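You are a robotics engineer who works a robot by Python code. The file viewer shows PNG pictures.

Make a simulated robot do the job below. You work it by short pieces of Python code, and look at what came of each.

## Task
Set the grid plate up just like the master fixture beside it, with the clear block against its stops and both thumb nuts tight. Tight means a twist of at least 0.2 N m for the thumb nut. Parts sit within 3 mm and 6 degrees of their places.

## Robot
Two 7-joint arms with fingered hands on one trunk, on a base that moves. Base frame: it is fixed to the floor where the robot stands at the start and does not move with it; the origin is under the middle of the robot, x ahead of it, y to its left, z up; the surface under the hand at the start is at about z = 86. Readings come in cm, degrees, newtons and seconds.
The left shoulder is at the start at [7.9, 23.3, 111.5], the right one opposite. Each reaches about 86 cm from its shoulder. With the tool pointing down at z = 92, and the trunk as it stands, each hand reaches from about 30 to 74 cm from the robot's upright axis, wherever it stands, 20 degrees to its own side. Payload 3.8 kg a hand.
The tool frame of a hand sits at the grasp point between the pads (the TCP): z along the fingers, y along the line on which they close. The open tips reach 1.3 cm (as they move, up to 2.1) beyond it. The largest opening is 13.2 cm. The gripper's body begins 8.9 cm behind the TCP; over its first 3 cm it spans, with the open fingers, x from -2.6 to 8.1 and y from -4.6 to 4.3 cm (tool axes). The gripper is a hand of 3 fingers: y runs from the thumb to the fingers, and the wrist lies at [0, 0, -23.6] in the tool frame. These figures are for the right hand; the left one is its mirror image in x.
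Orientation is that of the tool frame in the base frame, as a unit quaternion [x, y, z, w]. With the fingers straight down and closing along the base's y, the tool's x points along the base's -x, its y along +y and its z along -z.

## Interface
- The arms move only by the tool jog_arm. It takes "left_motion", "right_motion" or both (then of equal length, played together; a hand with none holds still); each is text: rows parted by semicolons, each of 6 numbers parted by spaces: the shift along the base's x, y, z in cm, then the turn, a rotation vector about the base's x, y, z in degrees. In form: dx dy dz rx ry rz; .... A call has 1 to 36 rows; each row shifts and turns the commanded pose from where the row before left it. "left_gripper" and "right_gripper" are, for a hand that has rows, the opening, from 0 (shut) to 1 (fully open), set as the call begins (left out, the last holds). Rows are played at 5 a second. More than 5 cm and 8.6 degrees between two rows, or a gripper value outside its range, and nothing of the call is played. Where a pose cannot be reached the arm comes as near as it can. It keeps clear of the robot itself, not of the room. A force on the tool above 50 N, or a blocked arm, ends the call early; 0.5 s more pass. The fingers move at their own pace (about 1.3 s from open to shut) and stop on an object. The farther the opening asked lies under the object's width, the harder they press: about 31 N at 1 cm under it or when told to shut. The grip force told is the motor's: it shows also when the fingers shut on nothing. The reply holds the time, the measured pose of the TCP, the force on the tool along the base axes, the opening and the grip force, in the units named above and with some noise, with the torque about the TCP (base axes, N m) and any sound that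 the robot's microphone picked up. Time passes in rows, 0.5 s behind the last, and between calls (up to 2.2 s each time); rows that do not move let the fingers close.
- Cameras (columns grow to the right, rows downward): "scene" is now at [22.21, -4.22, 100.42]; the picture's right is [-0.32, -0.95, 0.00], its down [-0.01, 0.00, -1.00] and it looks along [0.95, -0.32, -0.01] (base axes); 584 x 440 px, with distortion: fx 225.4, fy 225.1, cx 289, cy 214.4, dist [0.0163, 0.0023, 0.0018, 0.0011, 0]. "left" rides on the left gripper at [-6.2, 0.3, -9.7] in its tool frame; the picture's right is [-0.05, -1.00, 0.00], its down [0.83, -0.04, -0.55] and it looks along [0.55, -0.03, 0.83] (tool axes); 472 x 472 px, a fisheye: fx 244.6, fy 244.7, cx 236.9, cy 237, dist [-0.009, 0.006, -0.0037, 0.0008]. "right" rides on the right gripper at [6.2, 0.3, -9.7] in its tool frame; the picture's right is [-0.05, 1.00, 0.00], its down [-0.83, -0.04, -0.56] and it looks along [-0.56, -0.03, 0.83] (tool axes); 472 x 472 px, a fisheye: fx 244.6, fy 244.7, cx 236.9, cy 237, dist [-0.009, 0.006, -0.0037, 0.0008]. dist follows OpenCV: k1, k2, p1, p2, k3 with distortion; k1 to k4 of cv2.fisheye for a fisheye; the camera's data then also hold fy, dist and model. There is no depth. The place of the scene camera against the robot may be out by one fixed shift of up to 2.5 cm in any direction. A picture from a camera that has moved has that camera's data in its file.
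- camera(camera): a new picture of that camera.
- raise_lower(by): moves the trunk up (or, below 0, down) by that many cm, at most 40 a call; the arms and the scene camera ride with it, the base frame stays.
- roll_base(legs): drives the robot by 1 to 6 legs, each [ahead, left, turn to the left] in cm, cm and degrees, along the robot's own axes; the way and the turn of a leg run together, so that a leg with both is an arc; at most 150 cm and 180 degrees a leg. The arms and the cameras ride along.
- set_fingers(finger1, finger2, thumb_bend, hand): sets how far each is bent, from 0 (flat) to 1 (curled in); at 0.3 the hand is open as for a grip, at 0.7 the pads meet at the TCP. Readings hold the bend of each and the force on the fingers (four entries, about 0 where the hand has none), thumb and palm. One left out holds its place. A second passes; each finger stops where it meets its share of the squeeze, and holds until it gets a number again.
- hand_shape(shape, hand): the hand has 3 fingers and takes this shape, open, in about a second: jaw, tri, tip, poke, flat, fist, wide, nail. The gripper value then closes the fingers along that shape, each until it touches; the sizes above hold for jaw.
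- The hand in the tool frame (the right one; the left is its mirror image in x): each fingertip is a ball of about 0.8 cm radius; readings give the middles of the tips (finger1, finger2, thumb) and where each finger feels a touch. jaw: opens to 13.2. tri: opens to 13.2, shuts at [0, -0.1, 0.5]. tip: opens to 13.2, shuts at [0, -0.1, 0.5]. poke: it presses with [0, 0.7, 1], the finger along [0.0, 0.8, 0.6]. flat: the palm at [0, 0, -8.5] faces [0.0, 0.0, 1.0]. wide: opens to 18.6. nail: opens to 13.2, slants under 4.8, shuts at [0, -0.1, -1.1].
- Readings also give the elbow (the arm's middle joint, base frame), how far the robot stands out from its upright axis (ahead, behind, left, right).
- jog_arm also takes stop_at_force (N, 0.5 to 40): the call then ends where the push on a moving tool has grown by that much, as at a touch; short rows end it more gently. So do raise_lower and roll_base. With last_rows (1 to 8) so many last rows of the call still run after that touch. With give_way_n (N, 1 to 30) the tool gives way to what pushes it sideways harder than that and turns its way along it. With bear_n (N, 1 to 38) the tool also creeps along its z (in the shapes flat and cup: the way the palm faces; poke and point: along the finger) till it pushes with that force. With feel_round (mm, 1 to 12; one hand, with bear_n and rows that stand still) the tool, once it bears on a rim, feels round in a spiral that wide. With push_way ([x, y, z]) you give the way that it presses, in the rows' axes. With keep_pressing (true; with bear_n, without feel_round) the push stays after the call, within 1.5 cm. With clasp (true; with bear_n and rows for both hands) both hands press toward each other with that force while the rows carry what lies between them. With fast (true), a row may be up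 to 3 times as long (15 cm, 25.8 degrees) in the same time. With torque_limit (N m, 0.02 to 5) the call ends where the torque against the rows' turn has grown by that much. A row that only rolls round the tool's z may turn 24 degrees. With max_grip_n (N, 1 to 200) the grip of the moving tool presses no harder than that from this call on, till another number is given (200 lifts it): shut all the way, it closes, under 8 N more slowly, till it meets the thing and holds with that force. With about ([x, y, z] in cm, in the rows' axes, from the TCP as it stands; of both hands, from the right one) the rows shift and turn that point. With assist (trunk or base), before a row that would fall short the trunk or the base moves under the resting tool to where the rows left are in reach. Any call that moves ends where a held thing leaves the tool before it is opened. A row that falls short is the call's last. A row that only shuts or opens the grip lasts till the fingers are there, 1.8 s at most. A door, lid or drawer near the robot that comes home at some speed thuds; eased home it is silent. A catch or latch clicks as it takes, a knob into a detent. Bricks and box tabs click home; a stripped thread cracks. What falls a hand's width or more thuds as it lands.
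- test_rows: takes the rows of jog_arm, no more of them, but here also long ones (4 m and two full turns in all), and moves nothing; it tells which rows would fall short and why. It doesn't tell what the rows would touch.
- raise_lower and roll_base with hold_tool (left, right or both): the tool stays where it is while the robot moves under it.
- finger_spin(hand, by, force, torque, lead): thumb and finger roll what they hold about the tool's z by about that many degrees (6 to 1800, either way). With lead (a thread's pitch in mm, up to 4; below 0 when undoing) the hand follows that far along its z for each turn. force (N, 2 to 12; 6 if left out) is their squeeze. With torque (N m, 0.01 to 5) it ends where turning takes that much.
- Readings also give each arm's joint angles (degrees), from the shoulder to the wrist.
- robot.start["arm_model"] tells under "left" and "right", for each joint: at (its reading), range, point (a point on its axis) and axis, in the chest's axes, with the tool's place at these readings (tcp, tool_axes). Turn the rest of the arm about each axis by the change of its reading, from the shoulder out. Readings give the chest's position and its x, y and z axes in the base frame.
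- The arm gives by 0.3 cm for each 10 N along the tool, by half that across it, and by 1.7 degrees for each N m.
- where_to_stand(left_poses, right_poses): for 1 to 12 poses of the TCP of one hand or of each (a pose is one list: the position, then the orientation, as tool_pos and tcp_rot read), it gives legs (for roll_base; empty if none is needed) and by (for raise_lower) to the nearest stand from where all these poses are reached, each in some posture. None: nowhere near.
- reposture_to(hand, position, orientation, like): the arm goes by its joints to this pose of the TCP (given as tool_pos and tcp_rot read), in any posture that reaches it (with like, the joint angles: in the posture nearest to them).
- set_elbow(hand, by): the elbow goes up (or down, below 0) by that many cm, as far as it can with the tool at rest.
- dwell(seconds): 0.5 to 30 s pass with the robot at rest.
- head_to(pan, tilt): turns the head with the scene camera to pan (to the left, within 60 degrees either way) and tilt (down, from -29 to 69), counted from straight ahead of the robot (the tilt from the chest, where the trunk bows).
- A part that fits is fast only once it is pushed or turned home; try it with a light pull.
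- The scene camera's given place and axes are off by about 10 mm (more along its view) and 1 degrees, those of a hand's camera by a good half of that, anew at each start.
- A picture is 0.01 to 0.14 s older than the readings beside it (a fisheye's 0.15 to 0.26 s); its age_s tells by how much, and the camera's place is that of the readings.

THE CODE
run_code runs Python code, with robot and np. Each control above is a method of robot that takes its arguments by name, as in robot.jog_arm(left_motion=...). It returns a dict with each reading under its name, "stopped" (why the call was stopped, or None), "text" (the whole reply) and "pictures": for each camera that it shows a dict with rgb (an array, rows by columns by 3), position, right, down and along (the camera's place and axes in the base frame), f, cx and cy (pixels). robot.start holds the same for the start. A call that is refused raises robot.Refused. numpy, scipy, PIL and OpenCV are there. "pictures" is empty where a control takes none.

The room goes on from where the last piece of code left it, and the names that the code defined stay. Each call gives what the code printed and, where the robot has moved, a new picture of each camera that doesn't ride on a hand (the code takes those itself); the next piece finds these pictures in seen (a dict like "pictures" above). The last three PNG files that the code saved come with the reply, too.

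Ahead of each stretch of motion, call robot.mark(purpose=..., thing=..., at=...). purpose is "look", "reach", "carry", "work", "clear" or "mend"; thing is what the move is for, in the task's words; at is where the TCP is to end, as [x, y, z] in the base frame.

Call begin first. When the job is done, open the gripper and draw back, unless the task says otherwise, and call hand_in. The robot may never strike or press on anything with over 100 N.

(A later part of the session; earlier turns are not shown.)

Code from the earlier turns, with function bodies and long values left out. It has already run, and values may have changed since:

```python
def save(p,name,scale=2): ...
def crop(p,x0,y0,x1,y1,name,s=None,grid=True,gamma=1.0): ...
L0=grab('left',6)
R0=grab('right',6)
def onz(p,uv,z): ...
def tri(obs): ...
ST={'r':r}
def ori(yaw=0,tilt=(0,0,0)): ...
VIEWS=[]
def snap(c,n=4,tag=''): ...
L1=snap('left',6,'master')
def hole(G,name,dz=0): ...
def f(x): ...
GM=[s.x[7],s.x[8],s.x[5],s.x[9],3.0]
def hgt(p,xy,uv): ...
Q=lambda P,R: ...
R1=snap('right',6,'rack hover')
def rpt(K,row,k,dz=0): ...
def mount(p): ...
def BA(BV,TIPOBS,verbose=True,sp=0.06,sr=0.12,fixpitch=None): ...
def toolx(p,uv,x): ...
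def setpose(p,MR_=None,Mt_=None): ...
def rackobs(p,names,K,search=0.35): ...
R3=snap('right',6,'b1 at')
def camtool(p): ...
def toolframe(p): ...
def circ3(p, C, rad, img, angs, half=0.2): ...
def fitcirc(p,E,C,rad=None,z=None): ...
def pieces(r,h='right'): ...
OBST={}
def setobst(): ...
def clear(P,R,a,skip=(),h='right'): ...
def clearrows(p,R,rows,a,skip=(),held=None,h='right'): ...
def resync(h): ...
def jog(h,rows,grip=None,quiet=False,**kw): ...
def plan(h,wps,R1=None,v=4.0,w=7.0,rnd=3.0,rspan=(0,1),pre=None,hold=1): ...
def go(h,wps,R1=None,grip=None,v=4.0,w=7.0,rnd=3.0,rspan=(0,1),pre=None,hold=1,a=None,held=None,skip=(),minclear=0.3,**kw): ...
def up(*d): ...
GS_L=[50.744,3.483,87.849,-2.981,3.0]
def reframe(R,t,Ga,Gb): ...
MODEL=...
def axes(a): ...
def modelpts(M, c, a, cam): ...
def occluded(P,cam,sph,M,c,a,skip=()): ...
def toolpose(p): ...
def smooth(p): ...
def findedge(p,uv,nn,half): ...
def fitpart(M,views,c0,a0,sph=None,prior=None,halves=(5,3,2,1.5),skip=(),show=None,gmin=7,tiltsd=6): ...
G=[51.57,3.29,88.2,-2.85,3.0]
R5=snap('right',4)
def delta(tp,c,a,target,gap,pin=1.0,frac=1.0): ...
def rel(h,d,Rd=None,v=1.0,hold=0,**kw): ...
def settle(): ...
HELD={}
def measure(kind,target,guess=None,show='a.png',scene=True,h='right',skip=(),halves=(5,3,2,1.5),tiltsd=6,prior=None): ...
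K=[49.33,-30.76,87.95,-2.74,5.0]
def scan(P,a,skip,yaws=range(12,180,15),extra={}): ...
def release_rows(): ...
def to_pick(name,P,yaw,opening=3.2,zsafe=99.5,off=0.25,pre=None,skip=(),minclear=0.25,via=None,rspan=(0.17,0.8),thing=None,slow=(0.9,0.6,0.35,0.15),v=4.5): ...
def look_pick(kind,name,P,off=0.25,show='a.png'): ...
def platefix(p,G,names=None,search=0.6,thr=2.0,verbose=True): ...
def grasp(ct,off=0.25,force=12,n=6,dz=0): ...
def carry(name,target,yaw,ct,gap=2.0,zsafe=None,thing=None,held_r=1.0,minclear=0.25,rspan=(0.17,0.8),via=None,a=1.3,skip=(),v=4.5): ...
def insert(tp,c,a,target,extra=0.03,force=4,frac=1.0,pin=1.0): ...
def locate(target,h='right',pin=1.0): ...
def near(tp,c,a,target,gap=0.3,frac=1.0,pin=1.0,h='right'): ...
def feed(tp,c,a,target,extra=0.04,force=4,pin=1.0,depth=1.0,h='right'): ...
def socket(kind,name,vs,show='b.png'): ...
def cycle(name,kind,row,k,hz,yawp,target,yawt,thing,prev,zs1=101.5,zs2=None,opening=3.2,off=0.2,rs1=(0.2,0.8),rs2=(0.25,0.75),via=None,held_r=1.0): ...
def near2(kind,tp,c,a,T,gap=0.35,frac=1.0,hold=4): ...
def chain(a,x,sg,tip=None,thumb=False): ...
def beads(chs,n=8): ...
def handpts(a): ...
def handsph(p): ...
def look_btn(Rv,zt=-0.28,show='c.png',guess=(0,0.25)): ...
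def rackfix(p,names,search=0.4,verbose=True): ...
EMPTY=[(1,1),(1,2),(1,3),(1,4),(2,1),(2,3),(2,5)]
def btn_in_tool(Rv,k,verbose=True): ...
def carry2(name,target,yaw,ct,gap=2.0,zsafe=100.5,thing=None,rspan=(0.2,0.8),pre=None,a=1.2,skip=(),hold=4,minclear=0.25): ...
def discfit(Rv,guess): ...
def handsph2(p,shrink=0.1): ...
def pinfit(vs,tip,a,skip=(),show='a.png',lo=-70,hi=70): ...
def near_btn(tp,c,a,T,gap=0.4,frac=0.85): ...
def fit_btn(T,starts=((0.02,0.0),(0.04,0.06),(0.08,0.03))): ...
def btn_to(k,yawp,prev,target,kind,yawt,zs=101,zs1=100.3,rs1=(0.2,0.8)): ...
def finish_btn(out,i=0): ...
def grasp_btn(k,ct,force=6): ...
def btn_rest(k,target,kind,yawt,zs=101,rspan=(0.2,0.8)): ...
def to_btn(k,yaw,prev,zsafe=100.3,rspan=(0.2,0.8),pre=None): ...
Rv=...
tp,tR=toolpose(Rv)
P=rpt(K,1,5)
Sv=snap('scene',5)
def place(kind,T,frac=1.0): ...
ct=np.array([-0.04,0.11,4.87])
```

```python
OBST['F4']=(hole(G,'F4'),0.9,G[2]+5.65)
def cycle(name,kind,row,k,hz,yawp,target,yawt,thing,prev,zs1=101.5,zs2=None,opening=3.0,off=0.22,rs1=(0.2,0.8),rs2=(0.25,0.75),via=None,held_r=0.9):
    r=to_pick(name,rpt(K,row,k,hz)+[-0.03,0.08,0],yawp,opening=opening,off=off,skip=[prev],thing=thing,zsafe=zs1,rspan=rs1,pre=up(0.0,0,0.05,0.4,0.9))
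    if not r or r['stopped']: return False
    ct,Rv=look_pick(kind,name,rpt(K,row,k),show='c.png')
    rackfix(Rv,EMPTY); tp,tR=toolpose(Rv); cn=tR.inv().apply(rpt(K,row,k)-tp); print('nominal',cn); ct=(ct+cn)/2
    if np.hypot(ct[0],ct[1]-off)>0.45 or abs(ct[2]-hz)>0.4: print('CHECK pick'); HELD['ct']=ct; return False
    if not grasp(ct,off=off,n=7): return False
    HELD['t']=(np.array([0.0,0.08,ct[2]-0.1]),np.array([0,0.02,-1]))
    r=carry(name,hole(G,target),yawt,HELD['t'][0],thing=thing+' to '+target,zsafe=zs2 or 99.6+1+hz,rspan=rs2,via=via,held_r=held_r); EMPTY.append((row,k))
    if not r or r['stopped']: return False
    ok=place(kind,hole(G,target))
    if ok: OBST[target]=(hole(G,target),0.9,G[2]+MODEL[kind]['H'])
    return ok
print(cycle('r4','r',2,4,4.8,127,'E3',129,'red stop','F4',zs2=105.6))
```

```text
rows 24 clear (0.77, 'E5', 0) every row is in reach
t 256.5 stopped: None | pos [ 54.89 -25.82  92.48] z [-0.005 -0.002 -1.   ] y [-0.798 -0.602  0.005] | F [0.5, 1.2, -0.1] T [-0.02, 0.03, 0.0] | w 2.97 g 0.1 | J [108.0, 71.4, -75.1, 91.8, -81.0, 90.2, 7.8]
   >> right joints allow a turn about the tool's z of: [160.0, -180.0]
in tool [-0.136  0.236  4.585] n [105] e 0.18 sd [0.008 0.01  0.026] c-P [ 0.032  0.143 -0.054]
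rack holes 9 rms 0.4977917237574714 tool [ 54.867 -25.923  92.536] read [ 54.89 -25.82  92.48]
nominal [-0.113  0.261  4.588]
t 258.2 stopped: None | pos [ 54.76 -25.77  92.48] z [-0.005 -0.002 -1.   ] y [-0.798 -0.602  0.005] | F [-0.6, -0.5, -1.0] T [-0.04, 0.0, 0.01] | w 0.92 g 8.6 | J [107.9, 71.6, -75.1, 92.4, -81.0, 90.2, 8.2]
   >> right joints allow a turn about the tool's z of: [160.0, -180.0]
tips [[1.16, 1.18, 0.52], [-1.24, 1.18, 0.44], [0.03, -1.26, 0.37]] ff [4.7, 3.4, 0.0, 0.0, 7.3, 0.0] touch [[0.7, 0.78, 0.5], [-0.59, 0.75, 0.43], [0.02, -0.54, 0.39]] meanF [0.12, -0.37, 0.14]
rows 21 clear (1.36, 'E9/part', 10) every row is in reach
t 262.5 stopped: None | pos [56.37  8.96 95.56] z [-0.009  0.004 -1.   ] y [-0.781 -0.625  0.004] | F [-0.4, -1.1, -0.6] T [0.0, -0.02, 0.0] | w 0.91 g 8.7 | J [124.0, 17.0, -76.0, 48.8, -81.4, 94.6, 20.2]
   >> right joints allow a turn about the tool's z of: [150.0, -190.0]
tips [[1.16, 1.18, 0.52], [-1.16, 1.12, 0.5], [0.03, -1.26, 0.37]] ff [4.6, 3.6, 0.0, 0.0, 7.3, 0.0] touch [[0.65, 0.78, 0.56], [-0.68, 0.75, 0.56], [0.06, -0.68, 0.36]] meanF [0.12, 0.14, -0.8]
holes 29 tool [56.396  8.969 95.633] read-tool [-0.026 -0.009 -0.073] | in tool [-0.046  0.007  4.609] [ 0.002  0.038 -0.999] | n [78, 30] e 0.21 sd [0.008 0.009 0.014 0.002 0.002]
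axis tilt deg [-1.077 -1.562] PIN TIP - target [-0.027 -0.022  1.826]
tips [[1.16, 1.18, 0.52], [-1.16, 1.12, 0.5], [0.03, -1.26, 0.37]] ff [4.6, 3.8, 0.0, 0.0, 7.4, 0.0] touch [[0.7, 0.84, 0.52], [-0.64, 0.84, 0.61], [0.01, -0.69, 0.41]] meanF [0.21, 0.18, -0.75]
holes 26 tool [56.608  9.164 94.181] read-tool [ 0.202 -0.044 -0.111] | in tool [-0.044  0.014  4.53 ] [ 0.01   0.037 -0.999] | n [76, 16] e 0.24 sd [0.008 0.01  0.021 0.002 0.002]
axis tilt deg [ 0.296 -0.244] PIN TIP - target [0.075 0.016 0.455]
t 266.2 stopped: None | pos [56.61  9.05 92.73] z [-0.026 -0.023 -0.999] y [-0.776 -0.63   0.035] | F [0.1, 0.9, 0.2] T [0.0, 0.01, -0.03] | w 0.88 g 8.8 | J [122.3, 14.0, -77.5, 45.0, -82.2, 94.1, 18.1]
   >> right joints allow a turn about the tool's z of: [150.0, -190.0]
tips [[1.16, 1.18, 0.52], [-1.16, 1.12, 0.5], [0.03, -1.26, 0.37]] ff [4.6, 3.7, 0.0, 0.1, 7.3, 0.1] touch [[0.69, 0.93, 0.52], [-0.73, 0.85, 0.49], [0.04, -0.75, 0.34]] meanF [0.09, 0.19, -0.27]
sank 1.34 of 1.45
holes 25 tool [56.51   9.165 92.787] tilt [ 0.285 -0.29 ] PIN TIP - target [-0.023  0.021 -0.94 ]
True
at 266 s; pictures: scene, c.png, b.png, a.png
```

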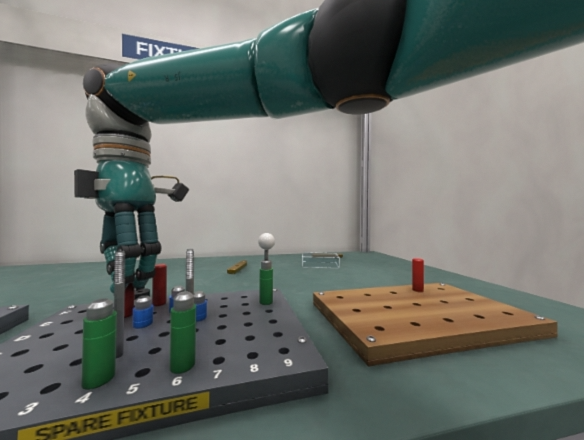

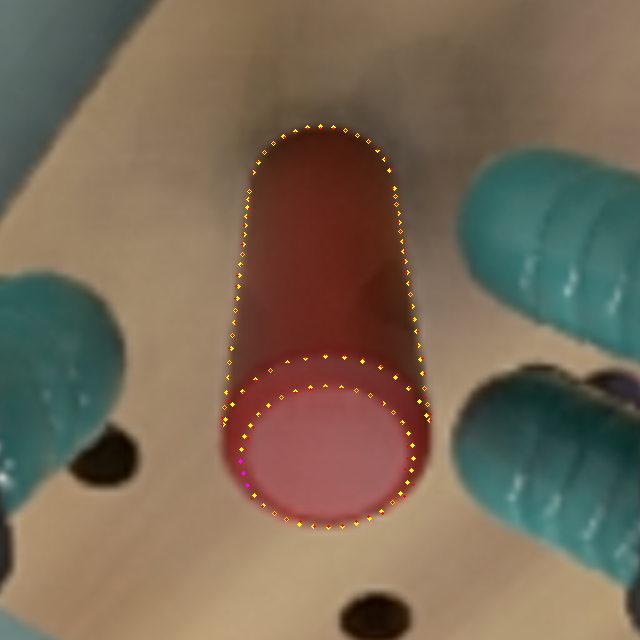

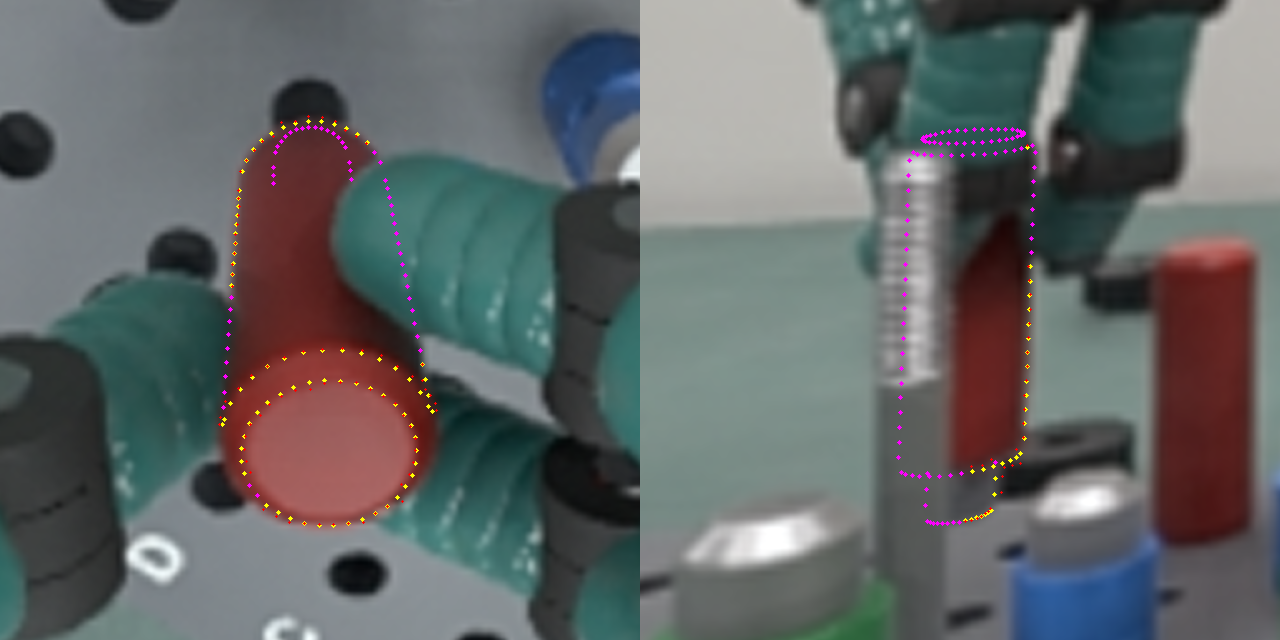

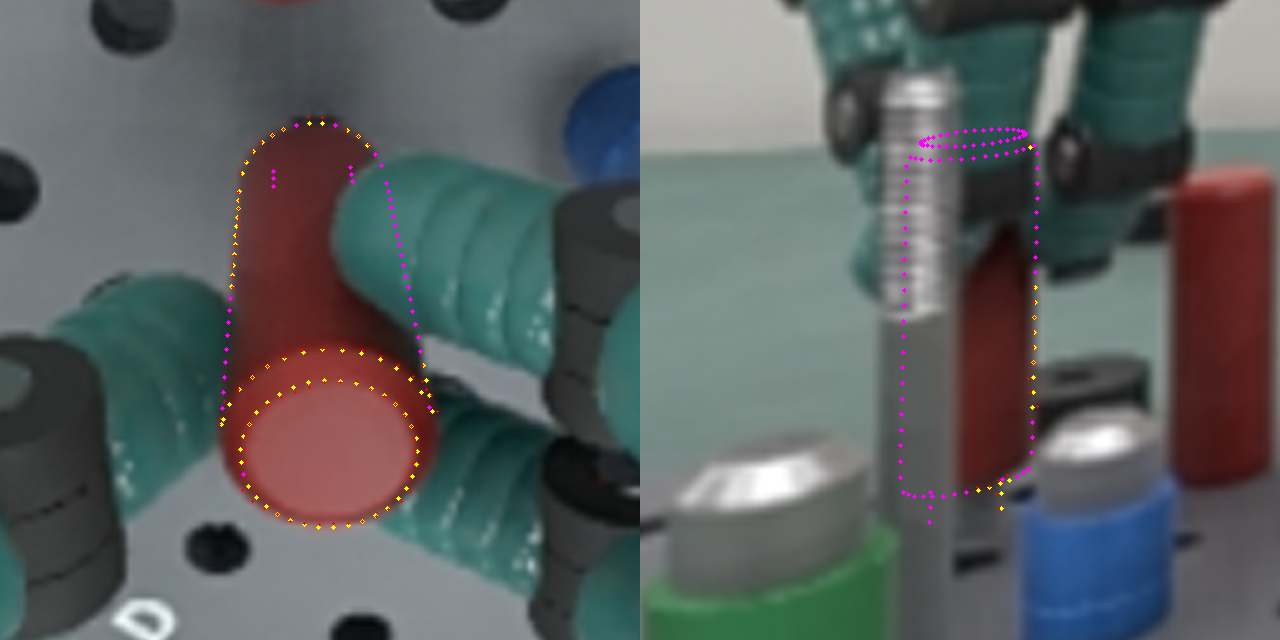

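```python
print(cycle('r2','r',2,2,4.8,127,'F6',127,'red stop','E3',zs2=105.6))
```

```text
rows 27 clear (0.77, 'D4', 0) every row is in reach
t 272.6 stopped: None | pos [ 54.26 -35.82  92.78] z [-0.007 -0.001 -1.   ] y [-0.797 -0.604  0.006] | F [0.4, 0.0, 0.1] T [-0.01, 0.02, -0.01] | w 2.9 g 0.0 | J [103.1, 81.6, -73.3, 88.9, -80.6, 90.2, -5.8]
   >> right joints allow a turn about the tool's z of: [180.0, -160.0]
in tool [-0.065  0.142  4.847] n [103] e 0.19 sd [0.008 0.01  0.027] c-P [-0.013  0.135 -0.016]
rack holes 10 rms 0.17103484901401053 tool [ 54.24  -35.911  92.788] read [ 54.26 -35.82  92.78]
nominal [-0.025  0.147  4.839]
t 275.0 stopped: None | pos [ 54.27 -35.89  92.7 ] z [-0.007 -0.001 -1.   ] y [-0.797 -0.604  0.006] | F [-0.8, 0.7, 0.0] T [0.02, -0.04, -0.03] | w 0.8 g 12.0 | J [103.0, 81.6, -73.4, 88.9, -80.6, 90.0, -5.8]
   >> right joints allow a turn about the tool's z of: [180.0, -160.0]
tips [[1.22, 1.01, 0.46], [-1.17, 1.16, 0.47], [0.04, -1.31, 0.39]] ff [6.5, 5.5, 0.0, 0.1, 11.0, 0.0] touch [[0.73, 0.65, 0.46], [-0.75, 0.76, 0.52], [0.01, -0.56, 0.41]] meanF [0.12, 0.1, -0.03]
rows 21 clear (1.33, 'E9/part', 12) every row is in reach
t 279.3 stopped: None | pos [59.08 -0.02 95.9 ] z [-0.006 -0.004 -1.   ] y [-0.797 -0.604  0.007] | F [0.3, -0.2, -0.1] T [-0.01, 0.02, 0.01] | w 0.79 g 12.0 | J [122.1, 30.5, -77.5, 58.7, -80.3, 94.5, 17.9]
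   >> right joints allow a turn about the tool's z of: [150.0, -190.0]
tips [[1.22, 1.01, 0.46], [-1.17, 1.16, 0.47], [0.04, -1.31, 0.39]] ff [6.5, 5.5, 0.1, 0.0, 10.6, 0.0] touch [[0.77, 0.74, 0.5], [-0.71, 0.83, 0.51], [-0.03, -0.61, 0.37]] meanF [-0.15, -0.26, -0.61]
holes 24 tool [59.078  0.064 95.948] read-tool [ 0.002 -0.084 -0.048] | in tool [-0.088  0.072  4.618] [ 0.012  0.03  -0.999] | n [73, 60] e 0.29 sd [0.008 0.01  0.012 0.002 0.002]
axis tilt deg [-0.649 -1.388] PIN TIP - target [0.041 0.177 2.13 ]
tips [[1.22, 1.01, 0.46], [-1.17, 1.16, 0.47], [0.04, -1.31, 0.39]] ff [6.6, 5.5, 0.0, 0.0, 10.7, 0.1] touch [[0.69, 0.72, 0.47], [-0.69, 0.79, 0.44], [0.02, -0.57, 0.4]] meanF [0.1, -0.3, -0.42]
holes 24 tool [59.064 -0.04  94.099] read-tool [-0.074 -0.01  -0.059] | in tool [-0.086  0.071  4.609] [ 0.013  0.03  -0.999] | n [73, 26] e 0.28 sd [0.009 0.012 0.026 0.002 0.003]
axis tilt deg [ 0.034 -0.397] PIN TIP - target [-0.034 -0.028  0.293]
t 283.4 stopped: None | pos [59.16 -0.08 92.78] z [-0.018 -0.018 -1.   ] y [-0.797 -0.604  0.025] | F [-0.1, 0.2, -0.2] T [0.03, -0.01, 0.0] | w 0.79 g 11.7 | J [119.7, 29.4, -78.8, 58.5, -81.5, 92.9, 17.9]
   >> right joints allow a turn about the tool's z of: [150.0, -190.0]
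tips [[1.22, 1.01, 0.46], [-1.17, 1.16, 0.47], [0.04, -1.31, 0.39]] ff [6.7, 5.5, 0.0, 0.0, 10.7, 0.0] touch [[0.72, 0.66, 0.47], [-0.71, 0.84, 0.49], [-0.02, -0.53, 0.44]] meanF [-0.23, 0.21, -0.41]
sank 1.26 of 1.29
holes 23 tool [59.112 -0.038 92.872] tilt [-0.003 -0.393] PIN TIP - target [ 0.017 -0.027 -0.934]
True
at 283 s; pictures: scene, c.png, b.png, a.png
```

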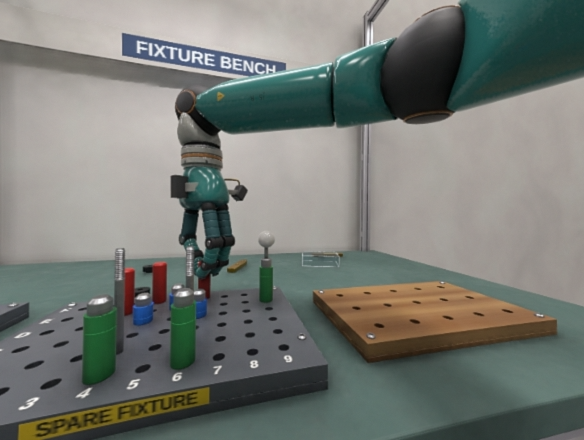

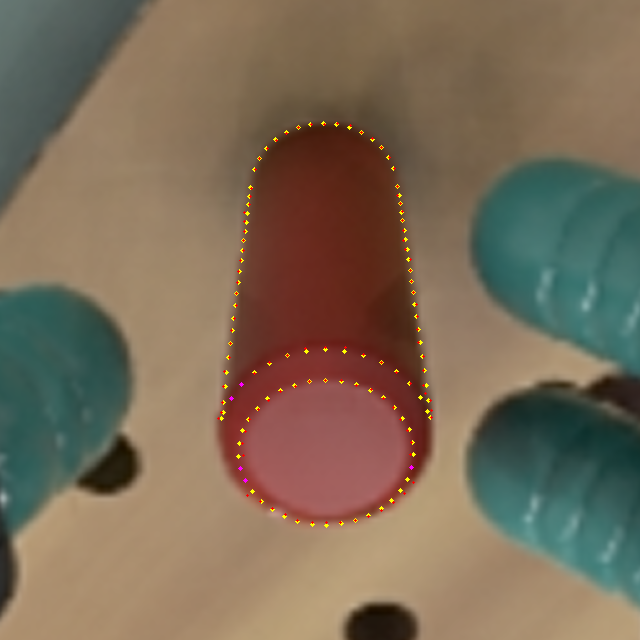

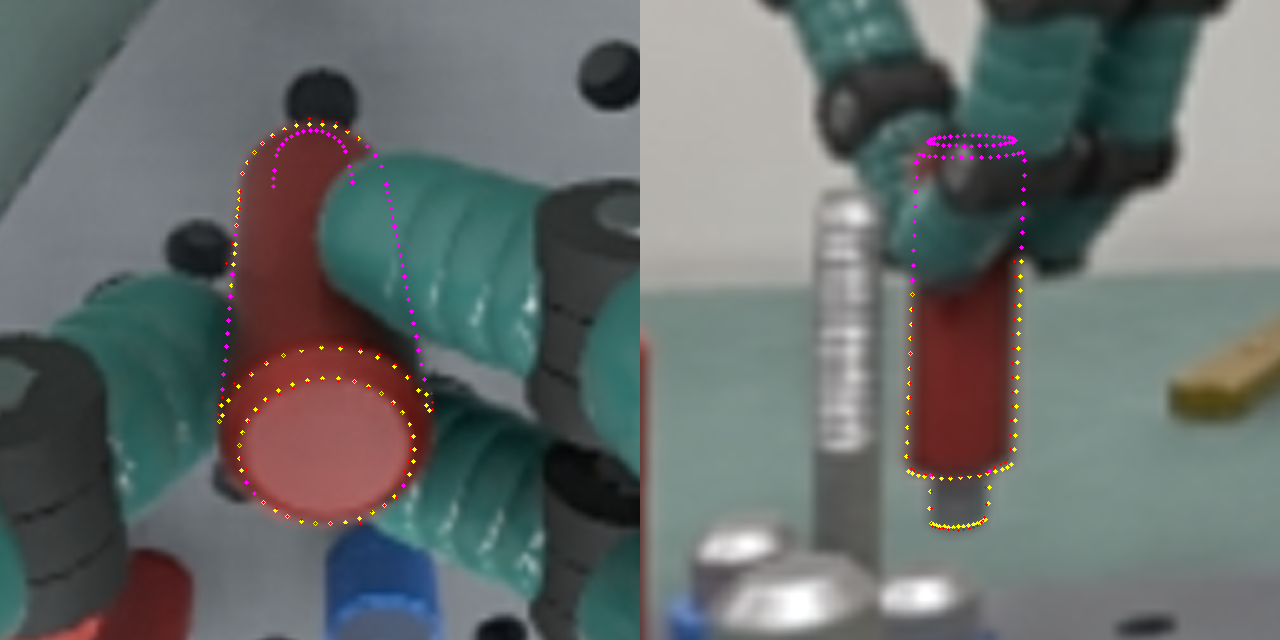

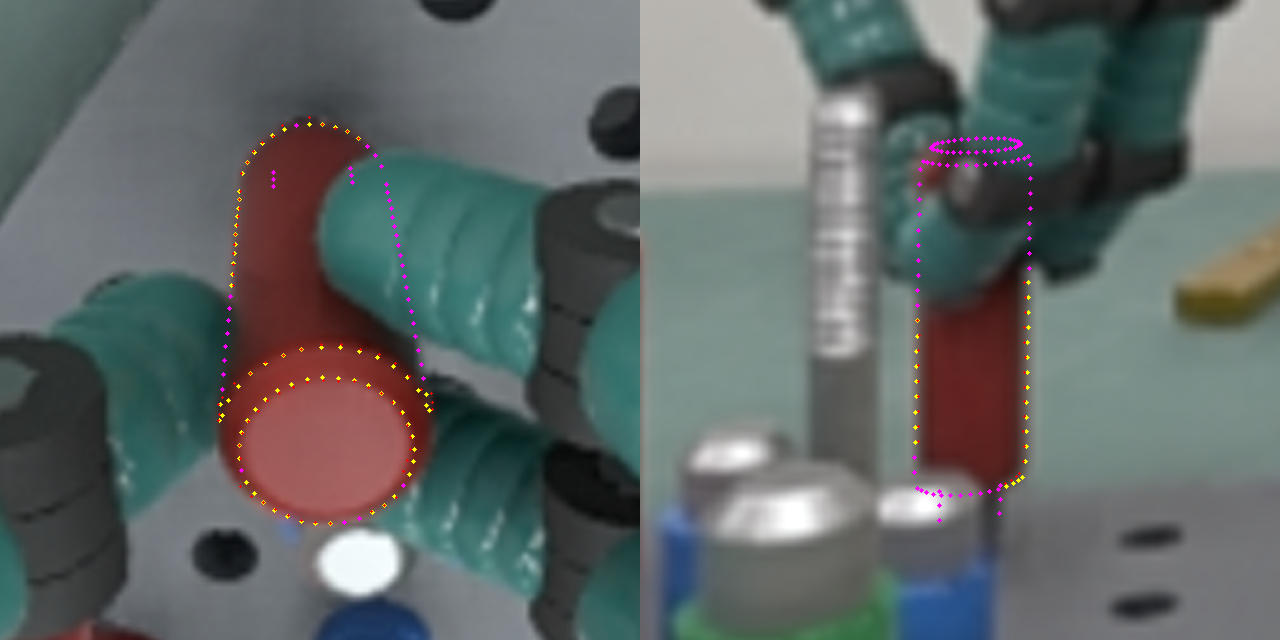

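```python
Lv=snap('left',3); Rv=snap('right',3); save(Lv,'a.png',2.2); save(Rv,'b.png',2.2)
print(ST['r']['stands out'])
vs=[v for v in VIEWS if v['cam']=='right' and abs(v['tp'][2]-100.93)<0.2]; save(vs[0],'c.png',2.2); Vball=vs[0]
```

```text
[65.1, 28.0, 54.3, 30.8]
at 283 s; pictures: a.png, b.png, c.png
```

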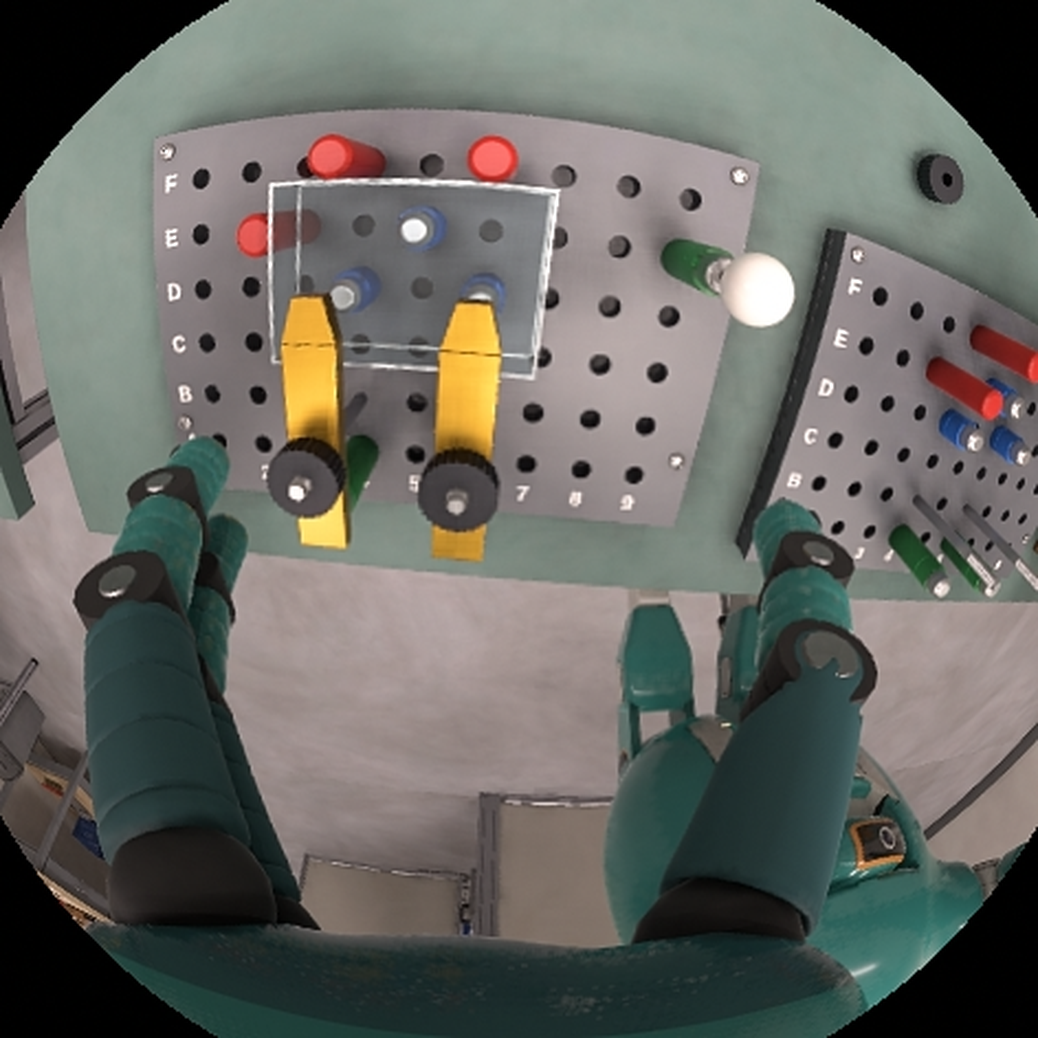

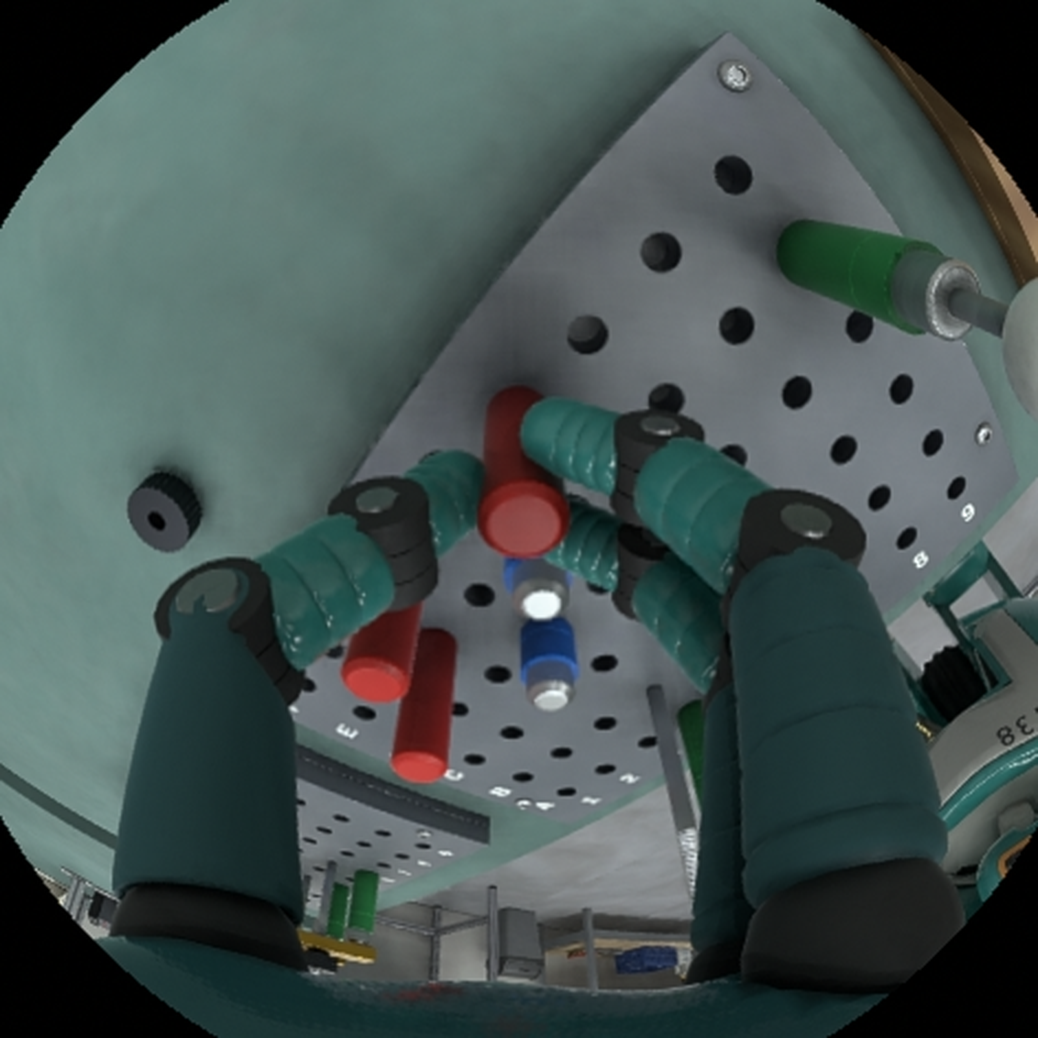

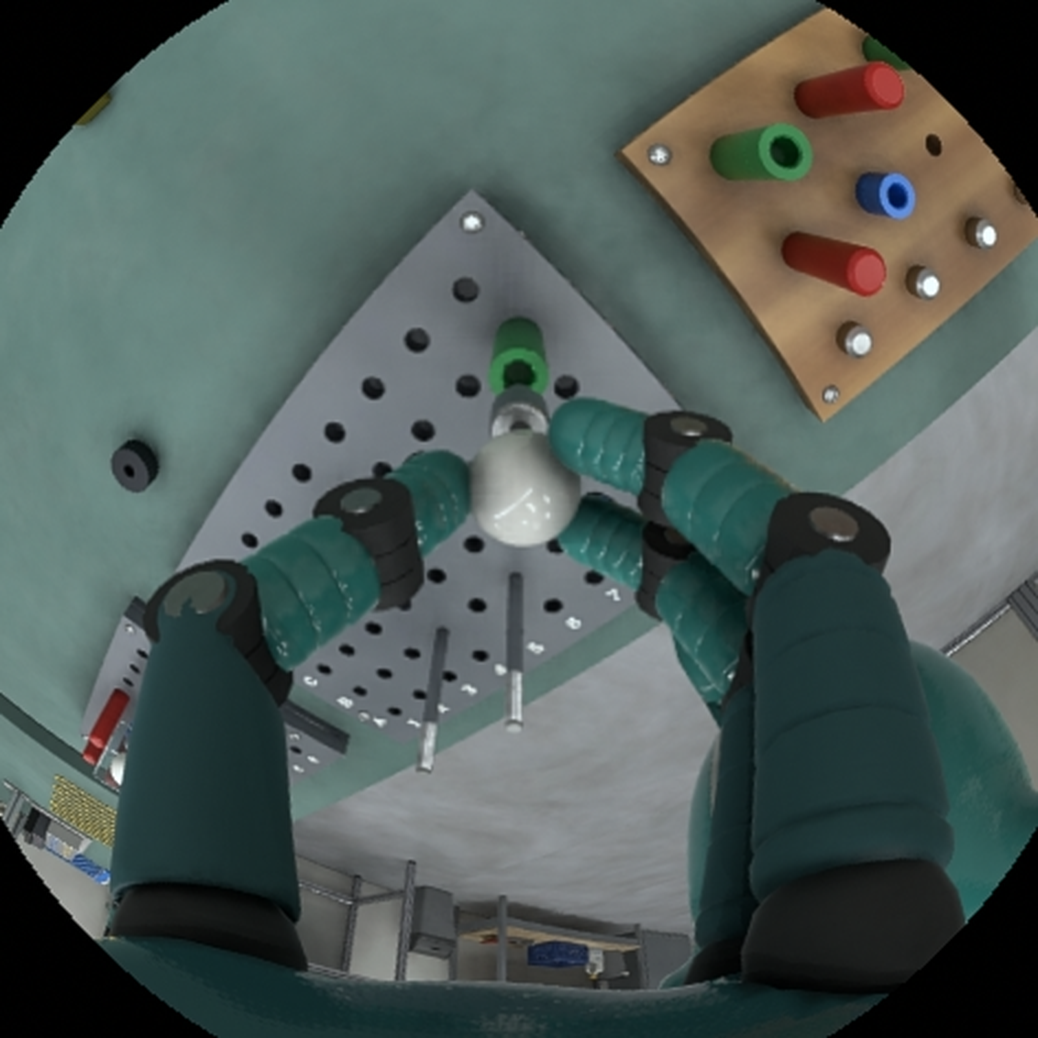

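```python
platefix(Rv,G)
def toG(p,Ga):
    q=dict(p); q['Rc'],q['tc']=reframe(p['Rc'],p['tc'],Ga,G); return q
L0g=toG(L0,GS_L)
print('138',tri([(L0g,(264,360)),(Rv,(462,334))]))
print('bench edge',onz(L0g,[(60,219),(236,233),(420,251)],86))
for p in(R0,R1,R3): setpose(p)
rackfix(R1,[]) if False else None
crop(R1,100,310,200,380,'a.png'); crop(R1,205,360,360,415,'b.png'); crop(R0,240,300,340,360,'c.png')
```

```text
right holes 23 rms 0.10
138 (array([16.504, -3.982, 90.73 ]), [array([-0.6, -0.4]), array([ 0.6, -0. ])])
bench edge [[ 37.224  24.141  86.   ]
 [ 36.24    1.349  86.   ]
 [ 34.745 -25.939  86.   ]]
at 283 s; pictures: a.png, b.png, c.png
```

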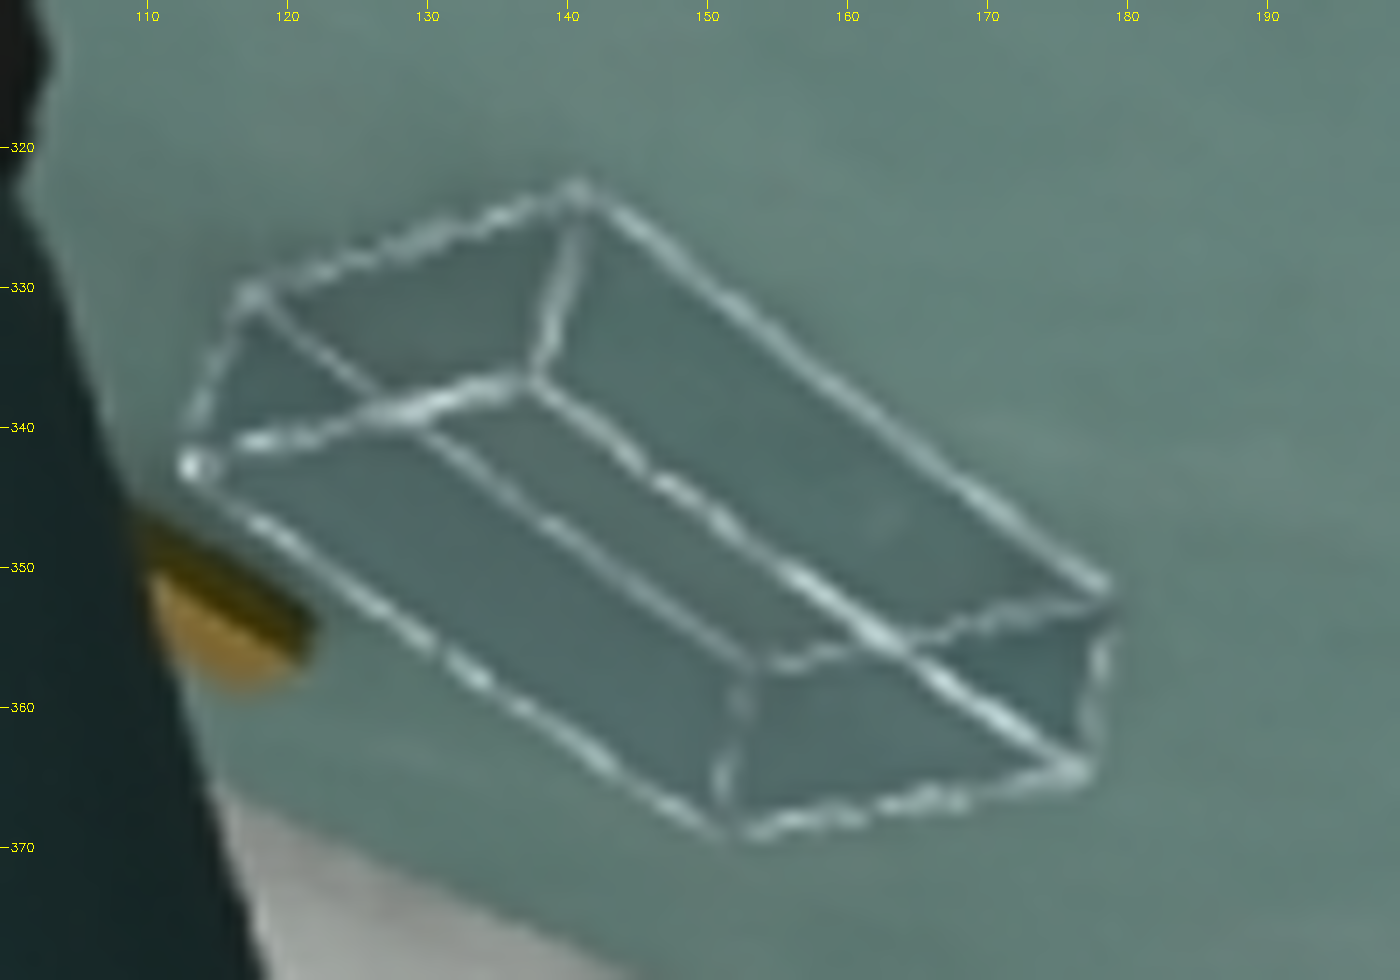

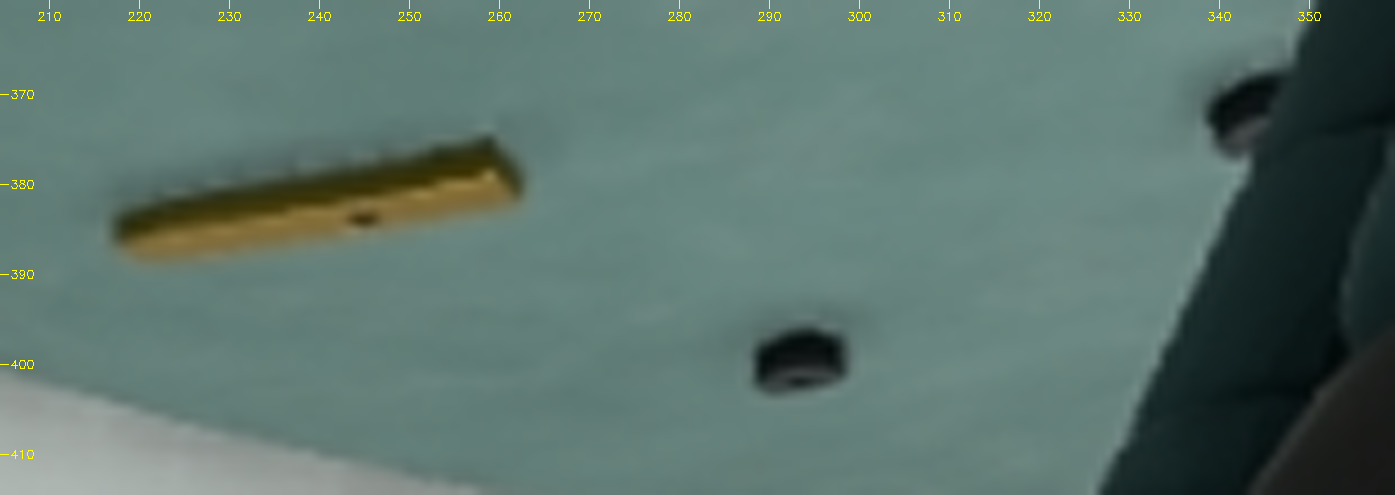

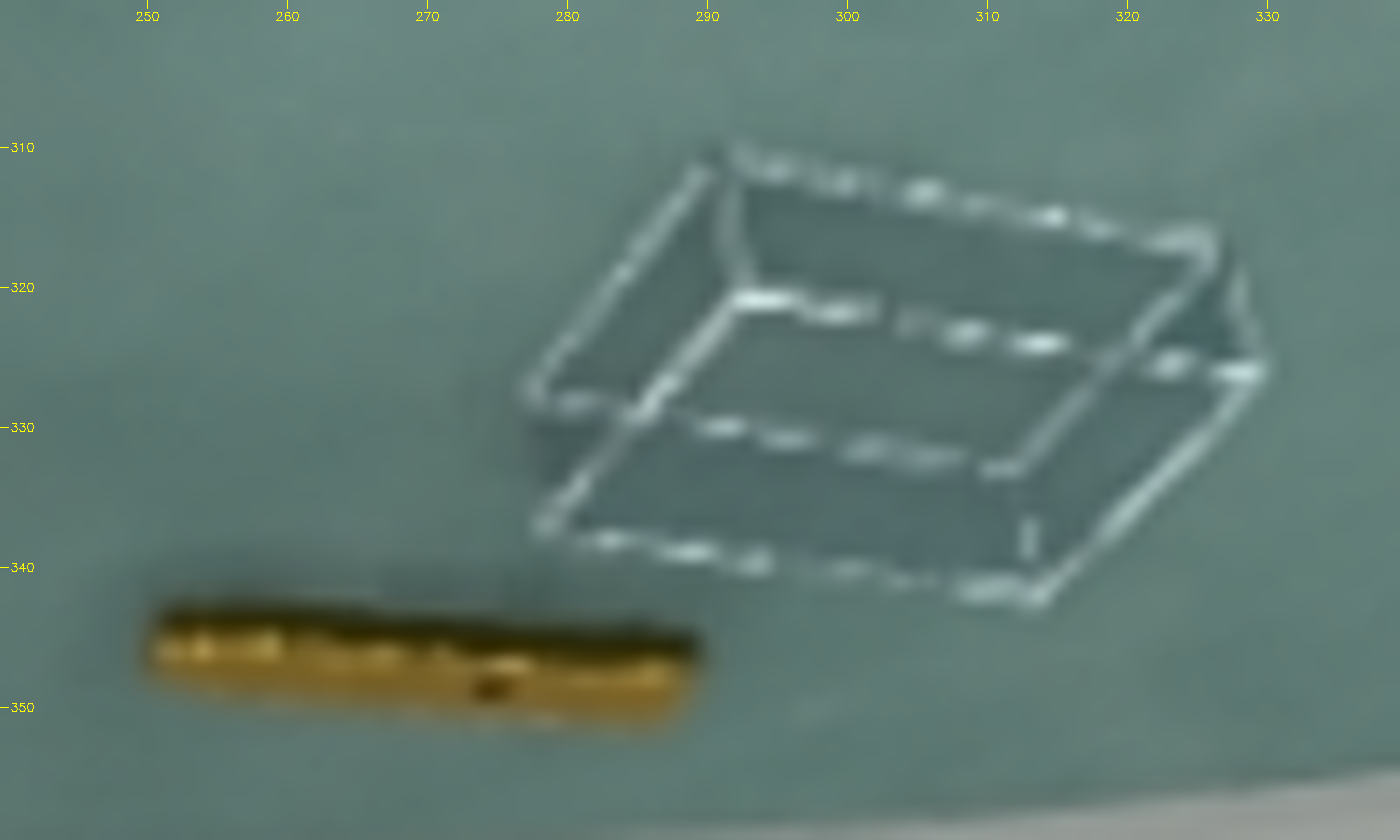

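```python
ZT=85.95
for lab,a_,b_ in[('bot1',(140.7,323.3),(291.3,310.5)),('bot2',(178.7,351.7),(326.5,316.5)),('bot3',(152.7,357.3),(312,333)),('bot4',(117.3,330.5),(277.3,327.7)),('top1',(137.7,336.7),(292.3,320.7)),('top2',(177,364.6),(329.5,326)),('top3',(151,369.3),(313.5,342.3)),('top4',(113,343),(278.3,337.3))]:
    print(lab,tri([(R1,a_),(R0,b_)])[0],onz(R1,[a_],ZT+(3 if 'top' in lab else 0))[0],onz(R0,[b_],ZT+(3 if 'top' in lab else 0))[0])
print('strap1 hole,ends',onz(R1,[(245,383.7),(219,387.3),(260.7,380)],ZT+1.2))
print('strap2 hole,ends',onz(R0,[(274.4,348.7),(250.3,347),(288.3,349)],ZT+1.2))
print('nut2',onz(R1,[(293.3,401.7)],ZT+1.6),onz(R5,[(141.3,371.5)],ZT+1.6))
print('nut1',onz(Rv,[(71,236.3)],ZT+1.6),onz(Vball,[(59.3,214)],ZT+1.6))
# master in grid coordinates (u along rows from B, v along columns from 4)
def uvM(X,GG=GM,o='B4'):
    a=np.radians(GG[3]); d=np.atleast_2d(X)-hole(GG,o); return np.c_[d[:,0]*np.cos(a)+d[:,1]*np.sin(a),-d[:,0]*np.sin(a)+d[:,1]*np.cos(a),d[:,2]]
for z in(6.0,6.2): print('block top',z,uvM(onz(L1,[(119.3,83.7),(249.5,85.7),(239,170.5),(120.5,164.3)],GM[2]+z)))
print('block bottom',uvM(onz(L1,[(132.3,85),(132,134),(180,157),(235,161)],GM[2]+3.2)))
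for z in(7.4,7.5):
  print('strap6',z,uvM(onz(L1,[(205,136),(219.7,136.5),(196,158.7),(223.7,160),(193,253),(215.7,254)],GM[2]+z)))
print('strap4',uvM(onz(L1,[(128.7,133.5),(142.7,133.5),(124.3,156.3),(148,156.3),(133,247),(154,248.5)],GM[2]+7.45)))
print('nuts',uvM(onz(L1,[(203.7,224),(134.3,219)],GM[2]+9.15)))
```

```text
bot1 [ 75.607 -35.761  88.835] [ 80.18  -34.829  85.95 ] [ 79.192 -34.687  85.95 ]
bot2 [ 79.929 -26.586  88.077] [ 83.719 -24.959  85.95 ] [ 82.7   -25.254  85.95 ]
bot3 [ 86.35  -28.889  88.09 ] [ 90.765 -27.515  85.95 ] [ 89.601 -27.672  85.95 ]
bot4 [ 82.969 -37.831  87.95 ] [ 86.671 -37.267  85.95 ] [ 85.861 -37.365  85.95 ]
top1 [ 77.011 -35.426  90.495] [ 79.766 -34.732  88.95 ] [ 79.131 -34.915  88.95 ]
top2 [ 80.529 -26.256  90.436] [ 83.551 -24.942  88.95 ] [ 82.647 -25.24   88.95 ]
top3 [ 86.734 -28.737  90.598] [ 90.519 -27.373  88.95 ] [ 89.553 -27.858  88.95 ]
top4 [ 83.409 -37.766  90.404] [ 86.482 -37.249  88.95 ] [ 85.702 -37.445  88.95 ]
strap1 hole,ends [[85.214 -6.313 87.15 ]
 [91.303 -9.306 87.15 ]
 [81.287 -5.058 87.15 ]]
strap2 hole,ends [[ 94.39  -37.49   87.15 ]
 [ 92.877 -44.039  87.15 ]
 [ 95.093 -33.565  87.15 ]]
nut2 [[88.407 15.39  87.55 ]] [[84.914 14.007 87.55 ]]
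nut1 [[68.007 10.927 87.55 ]] [[67.86  10.866 87.55 ]]
block top 6.0 [[10.98   2.087  6.   ]
 [10.999 -8.426  6.   ]
 [ 3.864 -8.425  6.   ]
 [ 3.816  2.123  6.   ]]
block top 6.2 [[10.972  1.991  6.2  ]
 [10.991 -8.415  6.2  ]
 [ 3.928 -8.414  6.2  ]
 [ 3.881  2.027  6.2  ]]
block bottom [[10.862  2.067  3.2  ]
 [ 6.049  2.042  3.2  ]
 [ 3.857 -2.838  3.2  ]
 [ 3.876 -8.094  3.2  ]]
strap6 7.4 [[ 6.825 -5.524  7.4  ]
 [ 6.873 -6.62   7.4  ]
 [ 4.978 -4.946  7.4  ]
 [ 5.049 -7.086  7.4  ]
 [-4.126 -4.913  7.4  ]
 [-4.008 -7.081  7.4  ]]
strap6 7.5 [[ 6.844 -5.534  7.5  ]
 [ 6.892 -6.624  7.5  ]
 [ 5.007 -4.959  7.5  ]
 [ 5.077 -7.088  7.5  ]
 [-4.048 -4.926  7.5  ]
 [-3.93  -7.083  7.5  ]]
strap4 [[ 6.877  0.556  7.45 ]
 [ 6.866 -0.642  7.45 ]
 [ 4.979  1.026  7.45 ]
 [ 5.009 -1.066  7.45 ]
 [-4.067  1.147  7.45 ]
 [-3.99  -1.071  7.45 ]]
nuts [[ 0.226 -5.977  9.15 ]
 [ 0.167 -0.147  9.15 ]]
at 283 s; pictures: none, as the robot has not moved
```

```python
def Gp(u,v,z,o='B4'):
    a=np.radians(G[3]); return hole(G,o)+np.array([u*np.cos(a)-v*np.sin(a),u*np.sin(a)+v*np.cos(a),z])
PO={'blk':Q((85,-31.2,88),ori(69.5)),'blkP':Q(Gp(7.5,-3.13,5.3),ori(87)),'blkH':Q(Gp(7.5,-3.13,12),ori(87)),
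's1':Q((87.3,-7.4,85.8),ori(155)),'s2':Q((93.9,-40,85.8),ori(78)),'s4P':Q(Gp(2.5,0,6),ori(177)),'s6P':Q(Gp(2.5,-6,6),ori(177)),'s6H':Q(Gp(2.5,-6,12),ori(177)),
'n1':Q((67.9,10.9,87.7),ori(90)),'n2':Q((86,14.3,87.7),ori(90)),'n4P':Q(Gp(0,0,9.2),ori(90)),'n6P':Q(Gp(0,-6,9.2),ori(90)),'n6H':Q(Gp(0,-6,13),ori(90))}
def wts(rn=(),ln=()):
    kw={}
    if rn: kw['right_poses']=[PO[n] for n in rn]
    if ln: kw['left_poses']=[PO[n] for n in ln]
    print(rn,ln,robot.where_to_stand(**kw)['text'].replace('\n',' '))
wts(['blk','blkP','blkH'])
wts(['s1','s4P','s6P'])
wts(['s2','s4P','s6P'])
wts(['blk','blkP','s1','s2','s4P','s6P','s6H'])
wts(['blk','blkP','s1','s2','s4P','s6P','n1','n4P','n6P'])
wts(['blk','blkP','s1','s2','s4P','s6P','n1','n2','n4P','n6P'])
wts(['n1','n2','n4P','n6P'])
wts((),['n1','n2','n4P','n6P'])
wts(['n2']); wts(['s2']); wts(['s1']); wts((),['s1']); wts((),['n2'])
```

```text
['blk', 'blkP', 'blkH'] () legs: [[22.5, 0.0, 0.0], [0.0, 0.0, 15.0]] by: 0.0
['s1', 's4P', 's6P'] () legs: [[22.5, -7.5, 0.0], [0.0, 0.0, 30.0]] by: 0.0
['s2', 's4P', 's6P'] () legs: [[22.5, -7.5, 0.0], [0.0, 0.0, 30.0]] by: 0.0
['blk', 'blkP', 's1', 's2', 's4P', 's6P', 's6H'] () legs: [[22.5, -7.5, 0.0], [0.0, 0.0, 30.0]] by: 0.0
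['blk', 'blkP', 's1', 's2', 's4P', 's6P', 'n1', 'n4P', 'n6P'] () legs: [[22.5, -7.5, 0.0], [0.0, 0.0, 30.0]] by: 0.0
['blk', 'blkP', 's1', 's2', 's4P', 's6P', 'n1', 'n2', 'n4P', 'n6P'] () legs: [[22.5, -7.5, 0.0], [0.0, 0.0, 30.0]] by: 0.0
['n1', 'n2', 'n4P', 'n6P'] () legs: [[15.0, 22.5, 0.0], [0.0, 0.0, 30.0]] by: -10.0
() ['n1', 'n2', 'n4P', 'n6P'] legs: [[15.0, 0.0, 0.0], [0.0, 0.0, -30.0]] by: -10.0
['n2'] () legs: [[22.5, 15.0, 0.0], [0.0, 0.0, 30.0]] by: 0.0
['s2'] () legs: [[52.5, -7.5, 0.0]] by: -40.0
['s1'] () legs: [[22.5, 0.0, 0.0], [0.0, 0.0, 30.0]] by: 0.0
() ['s1'] legs: [[22.5, -7.5, 0.0], [0.0, 0.0, -30.0]] by: 0.0
() ['n2'] legs: [[22.5, -7.5, 0.0], [0.0, 0.0, -15.0]] by: 0.0
at 283 s; pictures: scene
```

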